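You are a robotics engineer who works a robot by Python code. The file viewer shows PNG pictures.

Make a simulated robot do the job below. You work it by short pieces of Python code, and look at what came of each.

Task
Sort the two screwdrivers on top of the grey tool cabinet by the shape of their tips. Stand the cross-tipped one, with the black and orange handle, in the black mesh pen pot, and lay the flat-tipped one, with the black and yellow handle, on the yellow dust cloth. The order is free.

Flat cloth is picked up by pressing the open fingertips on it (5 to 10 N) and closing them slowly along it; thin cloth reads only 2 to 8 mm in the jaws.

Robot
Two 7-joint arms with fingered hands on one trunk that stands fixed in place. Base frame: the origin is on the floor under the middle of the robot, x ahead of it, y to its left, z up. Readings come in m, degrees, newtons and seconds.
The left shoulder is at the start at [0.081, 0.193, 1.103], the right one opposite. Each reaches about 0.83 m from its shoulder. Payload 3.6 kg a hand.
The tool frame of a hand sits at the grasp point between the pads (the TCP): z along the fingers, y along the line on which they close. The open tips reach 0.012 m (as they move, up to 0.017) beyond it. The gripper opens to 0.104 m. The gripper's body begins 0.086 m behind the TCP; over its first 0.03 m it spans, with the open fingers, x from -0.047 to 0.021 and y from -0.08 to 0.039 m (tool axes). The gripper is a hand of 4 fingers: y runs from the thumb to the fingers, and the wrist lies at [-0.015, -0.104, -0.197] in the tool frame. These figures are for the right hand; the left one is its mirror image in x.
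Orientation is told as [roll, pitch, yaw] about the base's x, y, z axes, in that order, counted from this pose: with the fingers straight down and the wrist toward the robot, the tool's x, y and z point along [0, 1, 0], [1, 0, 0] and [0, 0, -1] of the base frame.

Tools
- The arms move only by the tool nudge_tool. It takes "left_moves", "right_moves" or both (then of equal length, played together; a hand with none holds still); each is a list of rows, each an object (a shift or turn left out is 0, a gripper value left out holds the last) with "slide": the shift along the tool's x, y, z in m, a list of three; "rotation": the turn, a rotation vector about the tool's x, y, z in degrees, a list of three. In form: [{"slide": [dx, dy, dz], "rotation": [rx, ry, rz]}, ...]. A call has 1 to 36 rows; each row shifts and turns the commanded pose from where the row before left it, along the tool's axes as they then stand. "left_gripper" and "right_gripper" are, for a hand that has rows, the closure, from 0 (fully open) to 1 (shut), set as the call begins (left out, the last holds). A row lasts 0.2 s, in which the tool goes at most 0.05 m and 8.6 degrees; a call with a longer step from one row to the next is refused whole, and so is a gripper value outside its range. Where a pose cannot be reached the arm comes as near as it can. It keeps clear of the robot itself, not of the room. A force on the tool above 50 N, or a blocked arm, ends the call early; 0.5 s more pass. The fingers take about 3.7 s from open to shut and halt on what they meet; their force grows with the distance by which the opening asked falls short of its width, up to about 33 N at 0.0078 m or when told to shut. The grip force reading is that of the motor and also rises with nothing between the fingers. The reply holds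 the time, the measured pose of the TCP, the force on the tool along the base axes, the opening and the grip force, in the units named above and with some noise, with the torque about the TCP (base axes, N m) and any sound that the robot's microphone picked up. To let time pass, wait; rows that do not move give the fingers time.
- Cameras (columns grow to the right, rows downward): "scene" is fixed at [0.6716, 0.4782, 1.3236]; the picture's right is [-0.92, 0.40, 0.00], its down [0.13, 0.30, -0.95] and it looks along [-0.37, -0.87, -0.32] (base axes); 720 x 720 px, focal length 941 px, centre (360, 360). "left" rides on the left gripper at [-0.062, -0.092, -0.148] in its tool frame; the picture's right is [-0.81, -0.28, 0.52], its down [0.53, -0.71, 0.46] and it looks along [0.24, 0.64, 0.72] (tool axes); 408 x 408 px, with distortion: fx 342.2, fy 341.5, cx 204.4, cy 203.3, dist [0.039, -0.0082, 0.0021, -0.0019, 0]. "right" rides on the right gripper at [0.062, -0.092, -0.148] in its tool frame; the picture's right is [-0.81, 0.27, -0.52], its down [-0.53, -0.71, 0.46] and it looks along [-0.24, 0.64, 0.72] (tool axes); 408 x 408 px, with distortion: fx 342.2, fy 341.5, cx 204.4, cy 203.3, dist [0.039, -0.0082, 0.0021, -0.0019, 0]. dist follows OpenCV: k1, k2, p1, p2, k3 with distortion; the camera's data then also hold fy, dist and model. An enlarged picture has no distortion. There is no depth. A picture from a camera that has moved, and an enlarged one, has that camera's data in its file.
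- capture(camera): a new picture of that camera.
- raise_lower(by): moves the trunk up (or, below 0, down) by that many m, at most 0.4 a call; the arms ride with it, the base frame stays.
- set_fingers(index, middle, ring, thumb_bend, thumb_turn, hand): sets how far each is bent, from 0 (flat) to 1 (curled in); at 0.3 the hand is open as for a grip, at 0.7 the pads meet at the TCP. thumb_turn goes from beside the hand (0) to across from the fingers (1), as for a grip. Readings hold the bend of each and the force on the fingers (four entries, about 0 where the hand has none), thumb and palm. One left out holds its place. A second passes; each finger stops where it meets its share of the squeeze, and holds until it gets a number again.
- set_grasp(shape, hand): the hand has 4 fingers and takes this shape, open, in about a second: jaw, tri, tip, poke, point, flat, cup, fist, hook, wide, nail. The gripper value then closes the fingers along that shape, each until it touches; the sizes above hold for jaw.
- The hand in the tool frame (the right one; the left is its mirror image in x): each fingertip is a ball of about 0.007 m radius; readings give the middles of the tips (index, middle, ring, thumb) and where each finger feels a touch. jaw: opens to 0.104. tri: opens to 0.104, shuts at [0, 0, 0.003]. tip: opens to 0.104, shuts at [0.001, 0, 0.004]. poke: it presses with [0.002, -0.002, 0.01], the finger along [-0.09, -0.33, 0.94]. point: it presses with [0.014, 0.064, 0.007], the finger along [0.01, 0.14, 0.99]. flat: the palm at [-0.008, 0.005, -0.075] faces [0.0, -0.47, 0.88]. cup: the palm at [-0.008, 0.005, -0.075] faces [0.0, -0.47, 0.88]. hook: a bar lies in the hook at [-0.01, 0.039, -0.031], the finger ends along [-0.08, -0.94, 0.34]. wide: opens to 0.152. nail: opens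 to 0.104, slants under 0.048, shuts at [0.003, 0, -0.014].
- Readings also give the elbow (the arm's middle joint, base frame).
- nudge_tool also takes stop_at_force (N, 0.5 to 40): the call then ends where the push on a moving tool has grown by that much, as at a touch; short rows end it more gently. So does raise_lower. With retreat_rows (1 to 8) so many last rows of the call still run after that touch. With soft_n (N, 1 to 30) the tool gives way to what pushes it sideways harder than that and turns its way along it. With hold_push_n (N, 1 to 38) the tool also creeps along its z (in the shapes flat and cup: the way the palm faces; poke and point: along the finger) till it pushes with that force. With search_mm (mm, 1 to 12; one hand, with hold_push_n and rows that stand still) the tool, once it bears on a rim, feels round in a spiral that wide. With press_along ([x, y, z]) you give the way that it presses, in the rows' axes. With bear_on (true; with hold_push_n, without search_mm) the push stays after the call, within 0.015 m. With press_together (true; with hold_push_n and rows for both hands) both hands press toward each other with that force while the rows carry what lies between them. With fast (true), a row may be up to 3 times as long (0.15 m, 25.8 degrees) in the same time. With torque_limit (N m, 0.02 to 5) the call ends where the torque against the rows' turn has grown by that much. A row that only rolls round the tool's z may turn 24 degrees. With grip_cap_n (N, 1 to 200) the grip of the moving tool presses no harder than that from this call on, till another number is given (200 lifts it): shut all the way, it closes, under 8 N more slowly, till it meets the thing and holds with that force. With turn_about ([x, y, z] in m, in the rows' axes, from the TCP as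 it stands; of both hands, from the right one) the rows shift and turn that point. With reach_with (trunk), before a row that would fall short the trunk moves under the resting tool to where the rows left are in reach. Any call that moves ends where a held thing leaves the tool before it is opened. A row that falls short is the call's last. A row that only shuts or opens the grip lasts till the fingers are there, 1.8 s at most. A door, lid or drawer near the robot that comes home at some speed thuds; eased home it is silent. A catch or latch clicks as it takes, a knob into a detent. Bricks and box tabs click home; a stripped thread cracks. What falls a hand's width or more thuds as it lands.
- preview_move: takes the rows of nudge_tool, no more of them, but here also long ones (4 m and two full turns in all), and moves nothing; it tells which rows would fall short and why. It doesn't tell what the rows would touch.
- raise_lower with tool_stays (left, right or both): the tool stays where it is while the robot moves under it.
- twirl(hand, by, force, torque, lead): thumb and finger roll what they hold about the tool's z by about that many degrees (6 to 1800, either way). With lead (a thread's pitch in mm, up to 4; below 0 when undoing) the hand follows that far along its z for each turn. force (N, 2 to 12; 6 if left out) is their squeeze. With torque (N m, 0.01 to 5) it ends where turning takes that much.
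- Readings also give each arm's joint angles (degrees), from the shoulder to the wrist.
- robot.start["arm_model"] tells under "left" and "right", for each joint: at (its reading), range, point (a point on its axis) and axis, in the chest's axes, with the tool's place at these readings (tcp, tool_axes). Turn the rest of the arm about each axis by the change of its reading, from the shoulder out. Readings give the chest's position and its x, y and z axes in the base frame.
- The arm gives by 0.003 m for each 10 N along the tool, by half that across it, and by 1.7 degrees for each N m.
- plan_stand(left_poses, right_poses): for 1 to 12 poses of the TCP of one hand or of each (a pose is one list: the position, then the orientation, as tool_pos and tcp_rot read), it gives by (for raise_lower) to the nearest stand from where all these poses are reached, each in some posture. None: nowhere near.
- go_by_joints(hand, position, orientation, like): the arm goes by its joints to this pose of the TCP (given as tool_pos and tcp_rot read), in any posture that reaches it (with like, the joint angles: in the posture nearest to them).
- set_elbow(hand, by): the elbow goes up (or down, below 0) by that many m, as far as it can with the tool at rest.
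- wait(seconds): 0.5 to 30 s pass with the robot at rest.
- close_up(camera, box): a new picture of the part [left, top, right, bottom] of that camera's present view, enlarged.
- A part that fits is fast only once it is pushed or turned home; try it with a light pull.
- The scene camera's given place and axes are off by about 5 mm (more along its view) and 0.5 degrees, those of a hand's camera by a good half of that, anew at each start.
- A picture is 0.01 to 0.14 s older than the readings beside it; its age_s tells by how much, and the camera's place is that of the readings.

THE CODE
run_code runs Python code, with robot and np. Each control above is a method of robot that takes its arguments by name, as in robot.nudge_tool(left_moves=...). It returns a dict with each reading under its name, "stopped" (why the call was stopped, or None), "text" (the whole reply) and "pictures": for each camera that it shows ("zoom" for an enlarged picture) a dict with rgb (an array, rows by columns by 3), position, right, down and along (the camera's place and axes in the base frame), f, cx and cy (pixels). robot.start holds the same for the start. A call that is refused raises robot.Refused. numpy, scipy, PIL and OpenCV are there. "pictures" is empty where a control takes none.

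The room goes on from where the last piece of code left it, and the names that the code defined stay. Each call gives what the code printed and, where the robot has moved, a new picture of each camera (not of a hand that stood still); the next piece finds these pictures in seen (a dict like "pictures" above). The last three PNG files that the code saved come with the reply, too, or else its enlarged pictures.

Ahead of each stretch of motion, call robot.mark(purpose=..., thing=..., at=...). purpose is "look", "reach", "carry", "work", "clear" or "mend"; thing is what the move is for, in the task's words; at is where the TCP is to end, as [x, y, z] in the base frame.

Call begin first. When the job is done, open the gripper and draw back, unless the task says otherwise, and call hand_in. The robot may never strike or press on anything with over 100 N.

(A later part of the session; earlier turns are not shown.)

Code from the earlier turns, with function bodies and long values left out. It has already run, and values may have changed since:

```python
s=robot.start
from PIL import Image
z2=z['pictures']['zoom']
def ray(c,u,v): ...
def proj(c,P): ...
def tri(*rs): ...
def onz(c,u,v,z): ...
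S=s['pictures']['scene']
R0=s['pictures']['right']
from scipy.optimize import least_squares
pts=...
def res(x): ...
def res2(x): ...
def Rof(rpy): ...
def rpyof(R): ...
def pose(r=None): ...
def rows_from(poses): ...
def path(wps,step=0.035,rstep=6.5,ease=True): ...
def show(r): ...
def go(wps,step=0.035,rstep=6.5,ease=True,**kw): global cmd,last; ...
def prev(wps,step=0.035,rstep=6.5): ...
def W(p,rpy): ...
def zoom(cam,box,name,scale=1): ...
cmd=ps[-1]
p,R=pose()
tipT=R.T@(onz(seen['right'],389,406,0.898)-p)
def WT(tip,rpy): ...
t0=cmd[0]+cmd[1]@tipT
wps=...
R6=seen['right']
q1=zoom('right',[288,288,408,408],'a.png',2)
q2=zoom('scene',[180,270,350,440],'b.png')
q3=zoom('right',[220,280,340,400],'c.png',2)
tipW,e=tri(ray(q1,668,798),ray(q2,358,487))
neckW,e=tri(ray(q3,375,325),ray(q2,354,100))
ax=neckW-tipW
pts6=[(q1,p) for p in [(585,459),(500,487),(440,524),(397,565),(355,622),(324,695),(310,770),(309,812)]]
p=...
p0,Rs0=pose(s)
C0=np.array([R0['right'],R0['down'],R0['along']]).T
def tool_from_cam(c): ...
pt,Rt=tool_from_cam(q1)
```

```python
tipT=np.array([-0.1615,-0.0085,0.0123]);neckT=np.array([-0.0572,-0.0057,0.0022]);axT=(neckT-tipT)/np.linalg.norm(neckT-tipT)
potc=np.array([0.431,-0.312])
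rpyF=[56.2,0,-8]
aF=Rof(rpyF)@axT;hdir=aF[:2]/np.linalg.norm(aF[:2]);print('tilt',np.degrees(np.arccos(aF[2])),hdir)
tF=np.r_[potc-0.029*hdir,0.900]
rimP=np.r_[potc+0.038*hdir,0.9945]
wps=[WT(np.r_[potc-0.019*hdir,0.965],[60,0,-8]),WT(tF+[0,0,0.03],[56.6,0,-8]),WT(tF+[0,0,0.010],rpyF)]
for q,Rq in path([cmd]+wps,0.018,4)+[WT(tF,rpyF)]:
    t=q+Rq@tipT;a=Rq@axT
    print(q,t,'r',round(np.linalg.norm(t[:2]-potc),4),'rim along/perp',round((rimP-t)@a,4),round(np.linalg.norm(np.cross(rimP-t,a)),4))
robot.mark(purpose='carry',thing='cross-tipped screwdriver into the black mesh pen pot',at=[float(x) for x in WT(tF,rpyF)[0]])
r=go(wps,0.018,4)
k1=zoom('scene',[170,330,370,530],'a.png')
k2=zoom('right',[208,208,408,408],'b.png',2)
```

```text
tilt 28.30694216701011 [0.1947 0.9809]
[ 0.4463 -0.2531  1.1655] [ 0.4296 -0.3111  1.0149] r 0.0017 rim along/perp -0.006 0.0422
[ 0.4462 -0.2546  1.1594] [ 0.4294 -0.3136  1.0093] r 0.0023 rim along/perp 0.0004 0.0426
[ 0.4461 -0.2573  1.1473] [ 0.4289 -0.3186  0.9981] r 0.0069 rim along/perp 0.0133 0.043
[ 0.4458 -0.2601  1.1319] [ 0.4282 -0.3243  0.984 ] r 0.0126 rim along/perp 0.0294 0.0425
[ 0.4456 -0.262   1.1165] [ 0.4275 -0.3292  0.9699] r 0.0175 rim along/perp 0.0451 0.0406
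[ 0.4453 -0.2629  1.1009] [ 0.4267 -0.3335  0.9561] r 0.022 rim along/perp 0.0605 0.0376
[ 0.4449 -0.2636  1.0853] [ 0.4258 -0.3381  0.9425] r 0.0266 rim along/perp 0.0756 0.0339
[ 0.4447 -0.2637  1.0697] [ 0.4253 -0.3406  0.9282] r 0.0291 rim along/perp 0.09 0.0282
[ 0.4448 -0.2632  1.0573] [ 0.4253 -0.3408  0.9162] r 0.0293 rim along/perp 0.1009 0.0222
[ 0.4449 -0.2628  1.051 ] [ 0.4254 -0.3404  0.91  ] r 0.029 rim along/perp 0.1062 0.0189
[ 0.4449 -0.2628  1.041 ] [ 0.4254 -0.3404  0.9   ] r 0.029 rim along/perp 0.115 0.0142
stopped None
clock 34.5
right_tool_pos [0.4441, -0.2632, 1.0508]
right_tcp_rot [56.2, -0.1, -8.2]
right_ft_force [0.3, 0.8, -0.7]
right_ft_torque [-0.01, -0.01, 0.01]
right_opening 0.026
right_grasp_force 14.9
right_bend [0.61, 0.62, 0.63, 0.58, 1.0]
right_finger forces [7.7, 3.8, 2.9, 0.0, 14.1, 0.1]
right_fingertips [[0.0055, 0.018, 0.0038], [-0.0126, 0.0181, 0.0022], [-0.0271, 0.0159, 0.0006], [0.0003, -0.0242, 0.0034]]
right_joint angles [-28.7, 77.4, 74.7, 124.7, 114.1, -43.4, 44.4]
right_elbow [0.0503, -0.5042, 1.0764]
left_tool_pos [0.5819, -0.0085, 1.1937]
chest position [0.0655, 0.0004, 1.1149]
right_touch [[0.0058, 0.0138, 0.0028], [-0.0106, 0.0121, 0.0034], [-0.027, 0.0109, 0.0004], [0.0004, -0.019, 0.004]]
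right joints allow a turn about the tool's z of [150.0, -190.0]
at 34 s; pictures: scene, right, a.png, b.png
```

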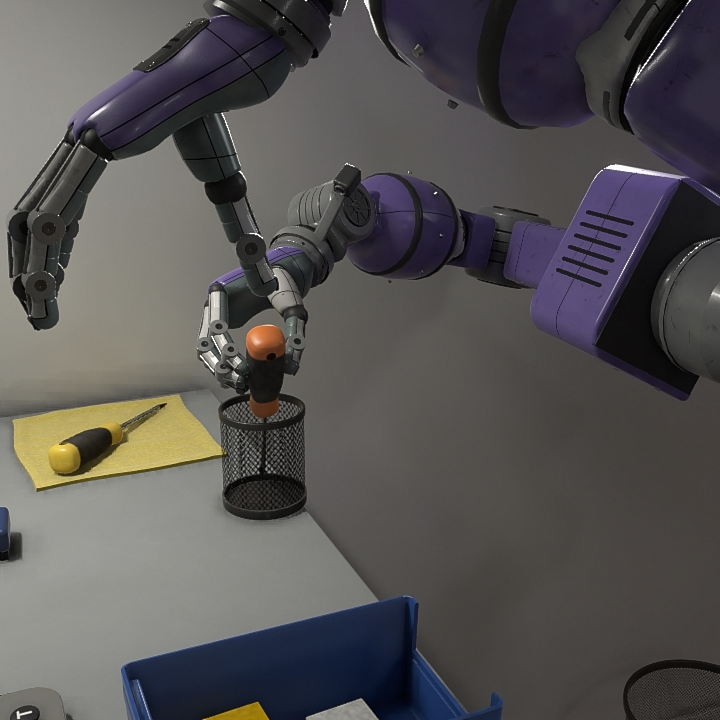

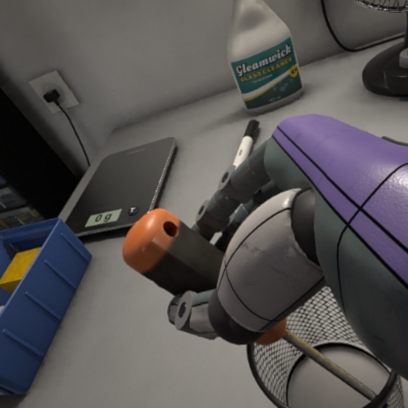

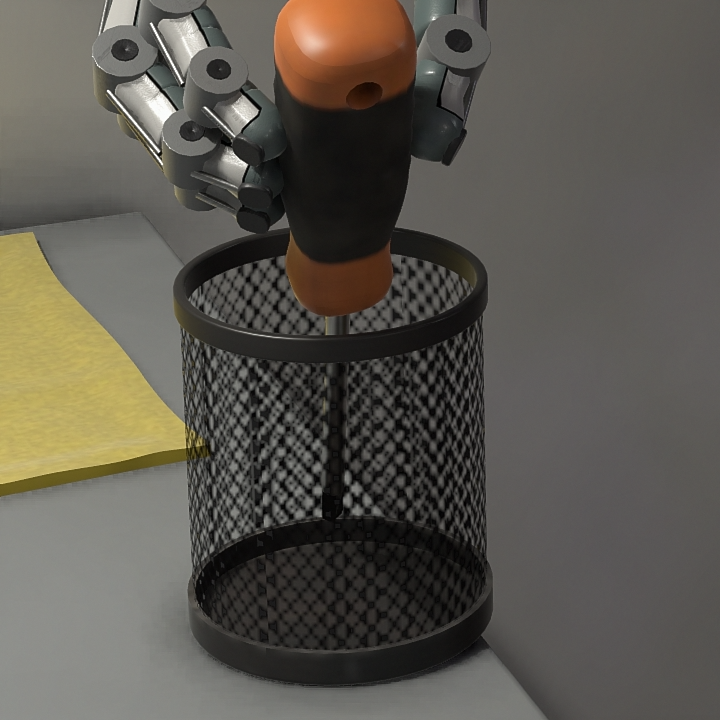

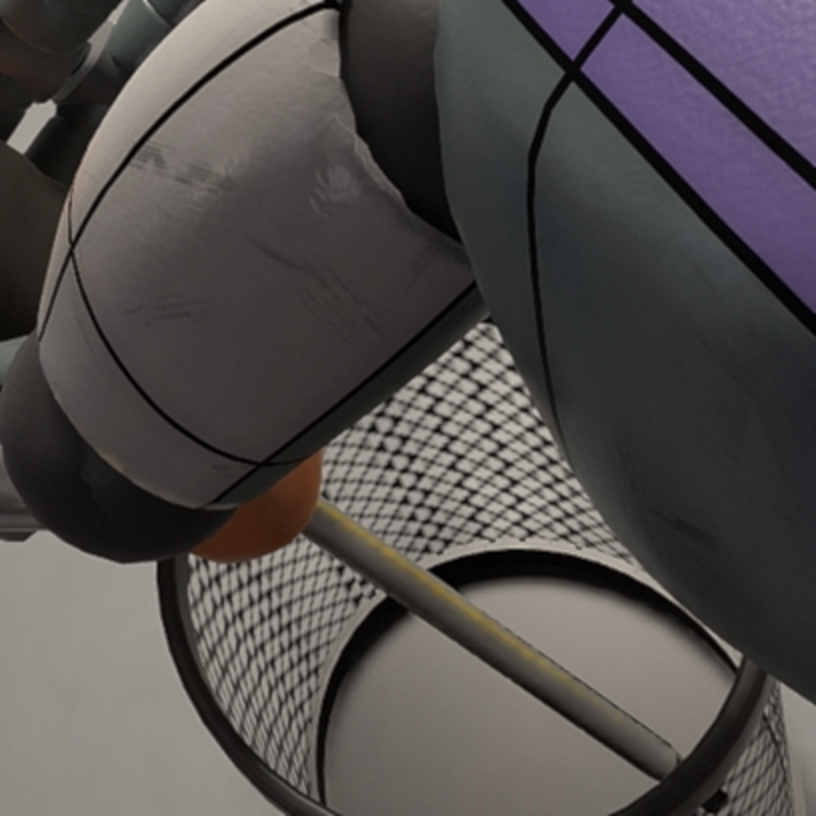

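```python
tipW,e=tri(ray(k2,722,803),ray(k1,332,519));print('tip',tipW,e)
pts7=[(k2,p) for p in [(156,570),(163,630),(190,700),(235,770),(280,812),(772,680),(752,735),(715,785),(680,814)]]
for name,pp in [('scene+now',pts[:12]+pts7),('scene+2',pts[:12]+pts6+pts7)]:
    rr=least_squares(lambda x:[np.linalg.norm(onz(c,*p,x[2])[:2]-x[:2])-x[3] for c,p in pp],[0.43,-0.315,0.99,0.04]);print(name,rr.x,np.abs(rr.fun).max())
# floor of the pot: its far edge in the scene picture
for h in (0.898,0.900,0.902): print(h,onz(k1,340,541,h))
pt,Rt=tool_from_cam(k2);print(pt,pt+Rt@tipT)
```

```text
tip [ 0.4256 -0.3386  0.9128] [0.00021685379348039836, 0.0002168537934805178]
scene+now [ 0.4313 -0.3109  0.995   0.0404] 0.0014143500929889793
scene+2 [ 0.4314 -0.3109  0.995   0.0404] 0.0015202319479986973
0.898 [ 0.4191 -0.3537  0.898 ]
0.9 [ 0.4203 -0.3498  0.9   ]
0.902 [ 0.4215 -0.3459  0.902 ]
[ 0.4449 -0.2612  1.0514] [ 0.4259 -0.3388  0.9102]
at 34 s; pictures: none, as the robot has not moved
```

```python
r=go([(cmd[0]+[0,-0.001,-0.0135],cmd[1])],step=0.0025,ease=False,stop_at_force=1.8)
k1=zoom('scene',[170,330,370,530],'a.png')
k2=zoom('right',[208,208,408,408],'b.png',2)
pt,Rt=tool_from_cam(k2);print(pt,pt+Rt@tipT)
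```

```text
stopped stopped in row 6 (right hand): the force on the tool changed by as much as was asked; the commanded pose now lies on the row's line, as far along as the tool got
clock 36.5
right_tool_pos [0.446, -0.2638, 1.0386]
right_tcp_rot [56.2, -0.1, -8.2]
right_ft_force [0.3, 0.2, 0.7]
right_ft_torque [0.01, -0.01, -0.02]
right_opening 0.0261
right_grasp_force 15.8
right_bend [0.61, 0.62, 0.64, 0.58, 1.0]
right_finger forces [7.3, 4.1, 2.3, 0.1, 13.9, 0.0]
right_fingertips [[0.0055, 0.018, 0.0038], [-0.0117, 0.018, 0.0028], [-0.0282, 0.0164, 0.0011], [0.0003, -0.0242, 0.0034]]
right_joint angles [-29.2, 76.9, 72.7, 124.8, 113.8, -41.8, 42.7]
right_elbow [0.0466, -0.5026, 1.0739]
left_tool_pos [0.5818, -0.0085, 1.1937]
chest position [0.0654, 0.0004, 1.1149]
right_touch [[0.0058, 0.0137, 0.0025], [-0.0098, 0.0129, 0.0026], [-0.0268, 0.01, -0.0008], [-0.0007, -0.0183, 0.0042]]
right joints allow a turn about the tool's z of [160.0, -190.0]
stopped in row 6 (right hand) the force on the tool changed by as much as was asked; the commanded pose now lies on the row's line, as far along as the tool got
[ 0.4457 -0.2624  1.0395] [ 0.4266 -0.3401  0.8984]
at 36 s; pictures: scene, right, a.png, b.png
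```

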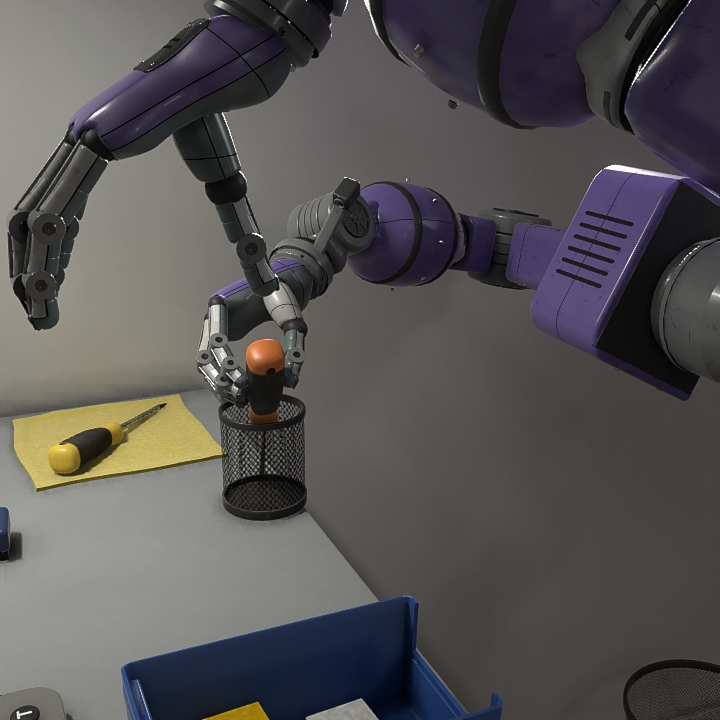

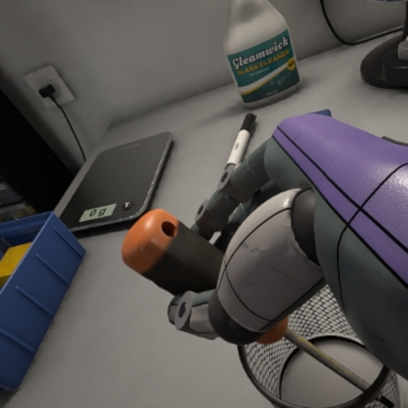

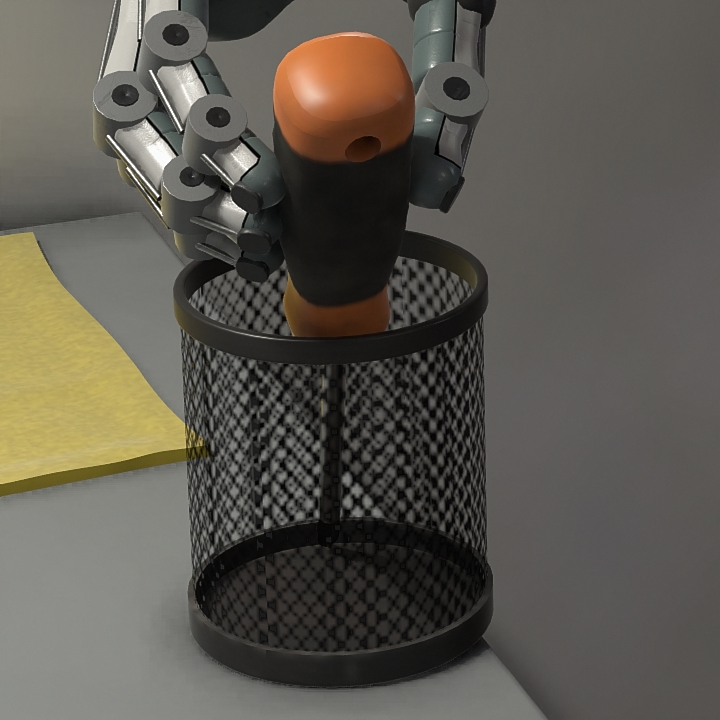

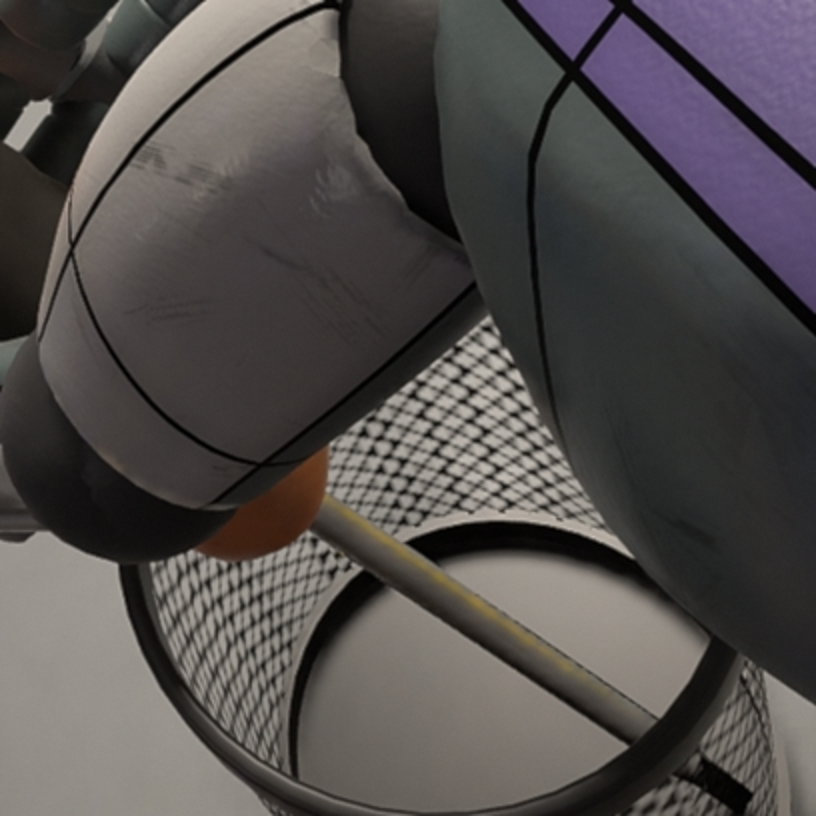

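```python
robot.mark(purpose='clear',thing='cross-tipped screwdriver in the black mesh pen pot',at=[0.425,-0.36,1.16])
r=robot.nudge_tool(right_moves=[{}],right_gripper=0.3);last=r;show(r)
k1=zoom('scene',[170,330,370,530],'a.png')
```

```text
stopped None
clock 38.0
right_tool_pos [0.4461, -0.2637, 1.0385]
right_tcp_rot [56.2, -0.1, -8.2]
right_ft_force [0.2, 0.0, 0.0]
right_ft_torque [0.0, 0.02, 0.01]
right_opening 0.0731
right_grasp_force 0.0
right_bend [0.42, 0.42, 0.42, 0.42, 0.99]
right_finger forces [0.1, 0.1, 0.0, 0.0, 0.0, 0.0]
right_fingertips [[0.006, 0.0439, 0.0041], [-0.0112, 0.0428, 0.0043], [-0.0282, 0.0438, 0.0009], [0.0005, -0.0451, 0.0032]]
right_joint angles [-29.2, 76.9, 72.7, 124.8, 113.9, -41.7, 42.7]
right_elbow [0.0466, -0.5026, 1.0739]
left_tool_pos [0.5818, -0.0085, 1.1937]
chest position [0.0655, 0.0004, 1.1149]
left_mean force [-0.12, -0.05, 0.05]
right_mean force [0.05, -0.11, 0.29]
right joints allow a turn about the tool's z of [160.0, -190.0]
at 38 s; pictures: scene, right, a.png
```

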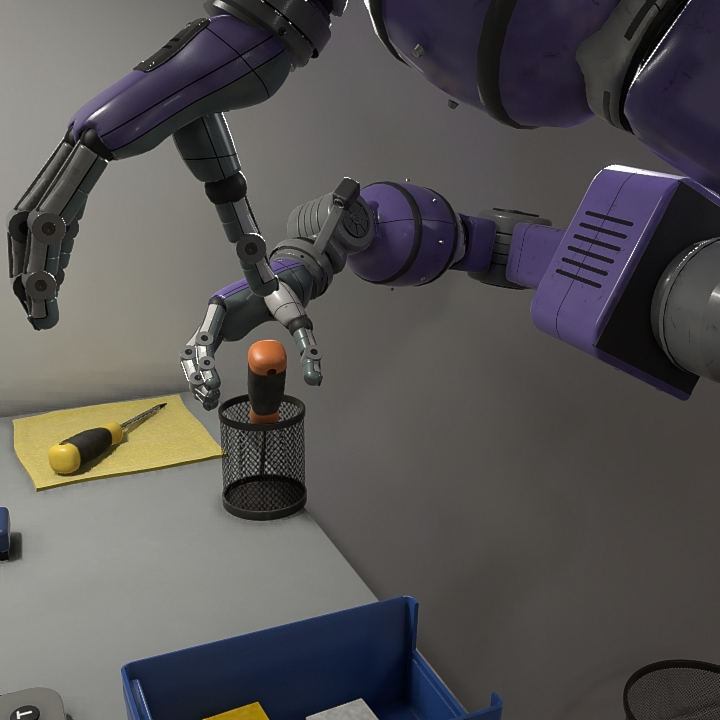

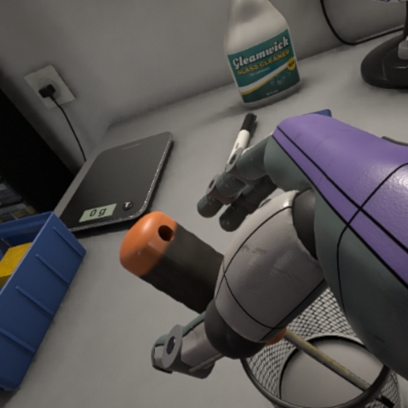

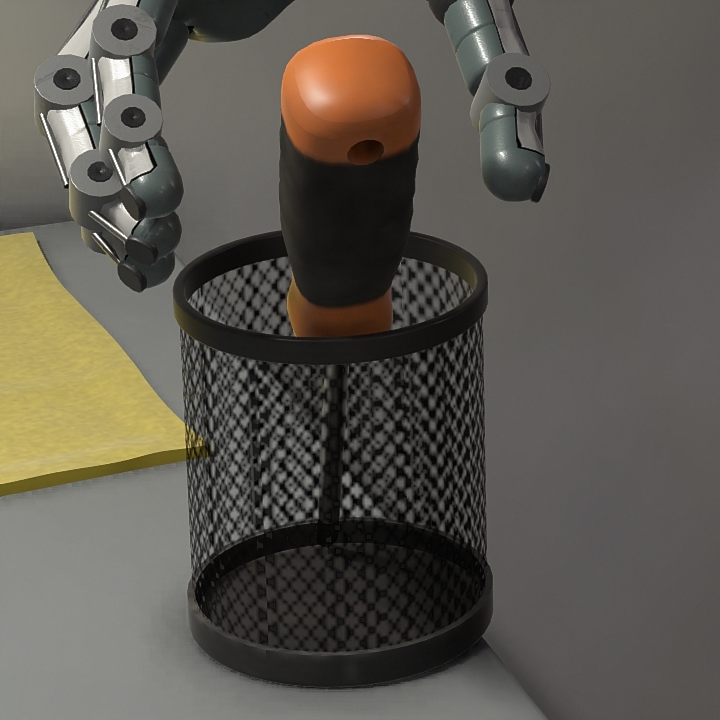

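```python
wps=[(cmd[0]-0.05*cmd[1][:,2]+[0,0,0.008],cmd[1]),W([0.435,-0.35,1.19],[45,0,-8])]
prev(wps,0.03)
robot.mark(purpose='clear',thing='cross-tipped screwdriver in the black mesh pen pot',at=[0.435,-0.35,1.19])
r=go(wps,0.03,right_gripper=0.0)
r=robot.wait(seconds=1.0);print(r['right_opening'],[k for k in r if 'sound' in k])
k1=zoom('scene',[170,330,370,530],'a.png')
k2=zoom('scene',[0,320,240,560],'b.png')
Sf=robot.capture(camera='scene')['pictures']['scene']
Image.fromarray(np.hstack([S['rgb'][330:],Sf['rgb'][330:]])).save('c.png')
```

```text
8 every row is in reach
right fingertips at the last pose, as now bent (base frame): [[0.479, -0.35, 1.192], [0.476, -0.362, 1.18], [0.476, -0.376, 1.17], [0.39, -0.343, 1.189]]
stopped None
clock 39.9
right_tool_pos [0.4348, -0.3512, 1.1904]
right_tcp_rot [45.2, 0.2, -7.9]
right_ft_force [0.5, 0.1, 0.1]
right_ft_torque [-0.01, 0.02, 0.06]
right_opening 0.094
right_grasp_force 0.0
right_bend [0.32, 0.3, 0.3, 0.35, 0.97]
right_finger forces [0.0, 0.1, 0.0, 0.1, 0.0, 0.1]
right_fingertips [[0.007, 0.058, 0.0027], [-0.0111, 0.0594, 0.0043], [-0.0279, 0.0599, -0.0001], [0.0002, -0.0601, 0.0005]]
right_joint angles [-13.7, 89.4, 89.2, 100.2, 117.6, -79.3, 42.6]
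right_elbow [0.0984, -0.5042, 1.1221]
left_tool_pos [0.5819, -0.0084, 1.1937]
chest position [0.0655, 0.0005, 1.1149]
right joints allow a turn about the tool's z of [120.0, -70.0]
0.094 []
at 42 s; pictures: scene, right, a.png, b.png, c.png
```

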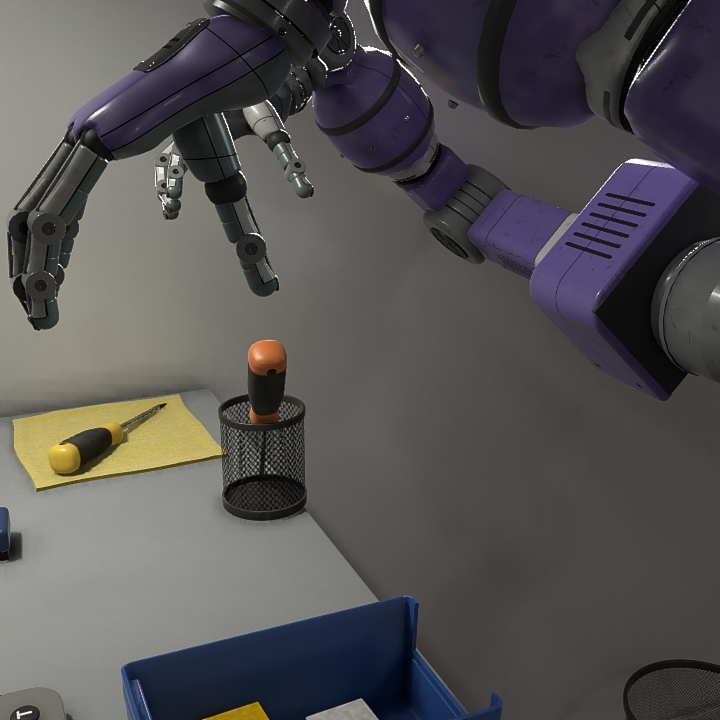

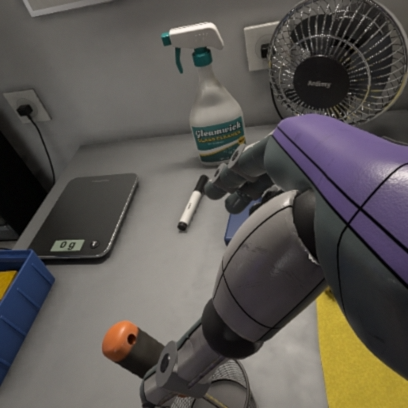

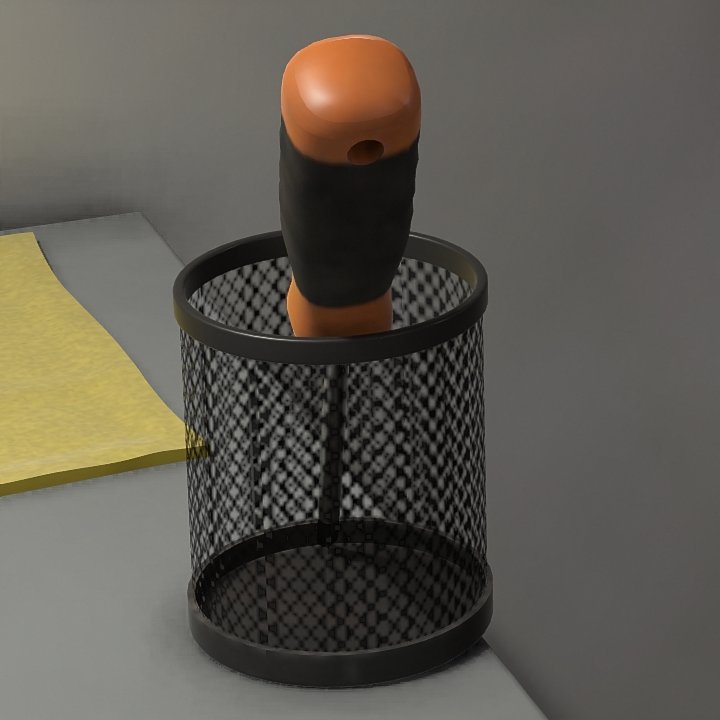

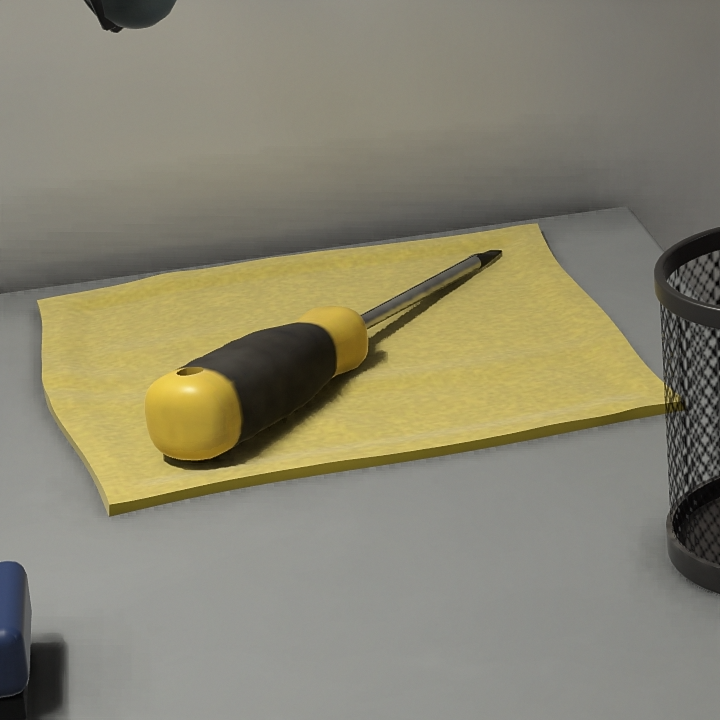

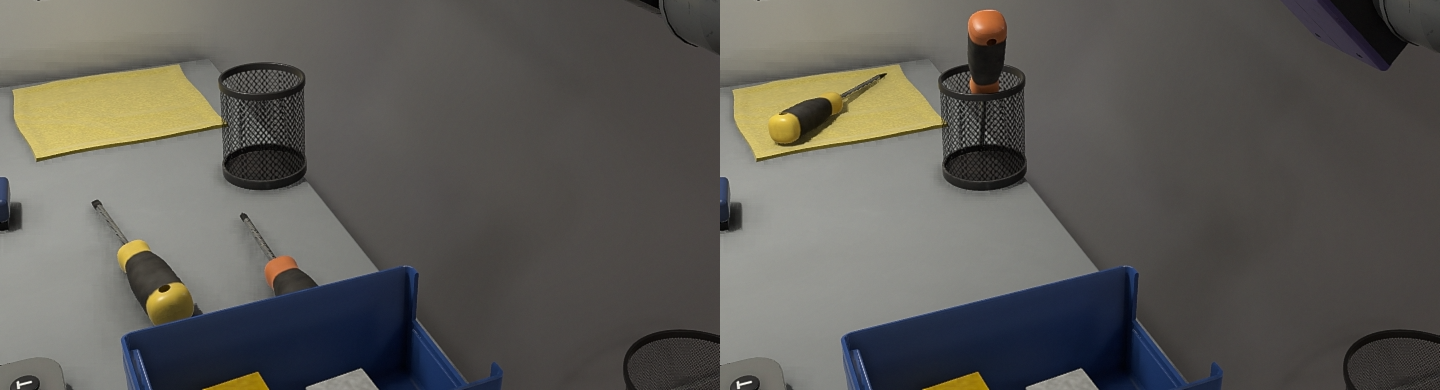

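Request:
hand_in()

```text
Handed in.
```

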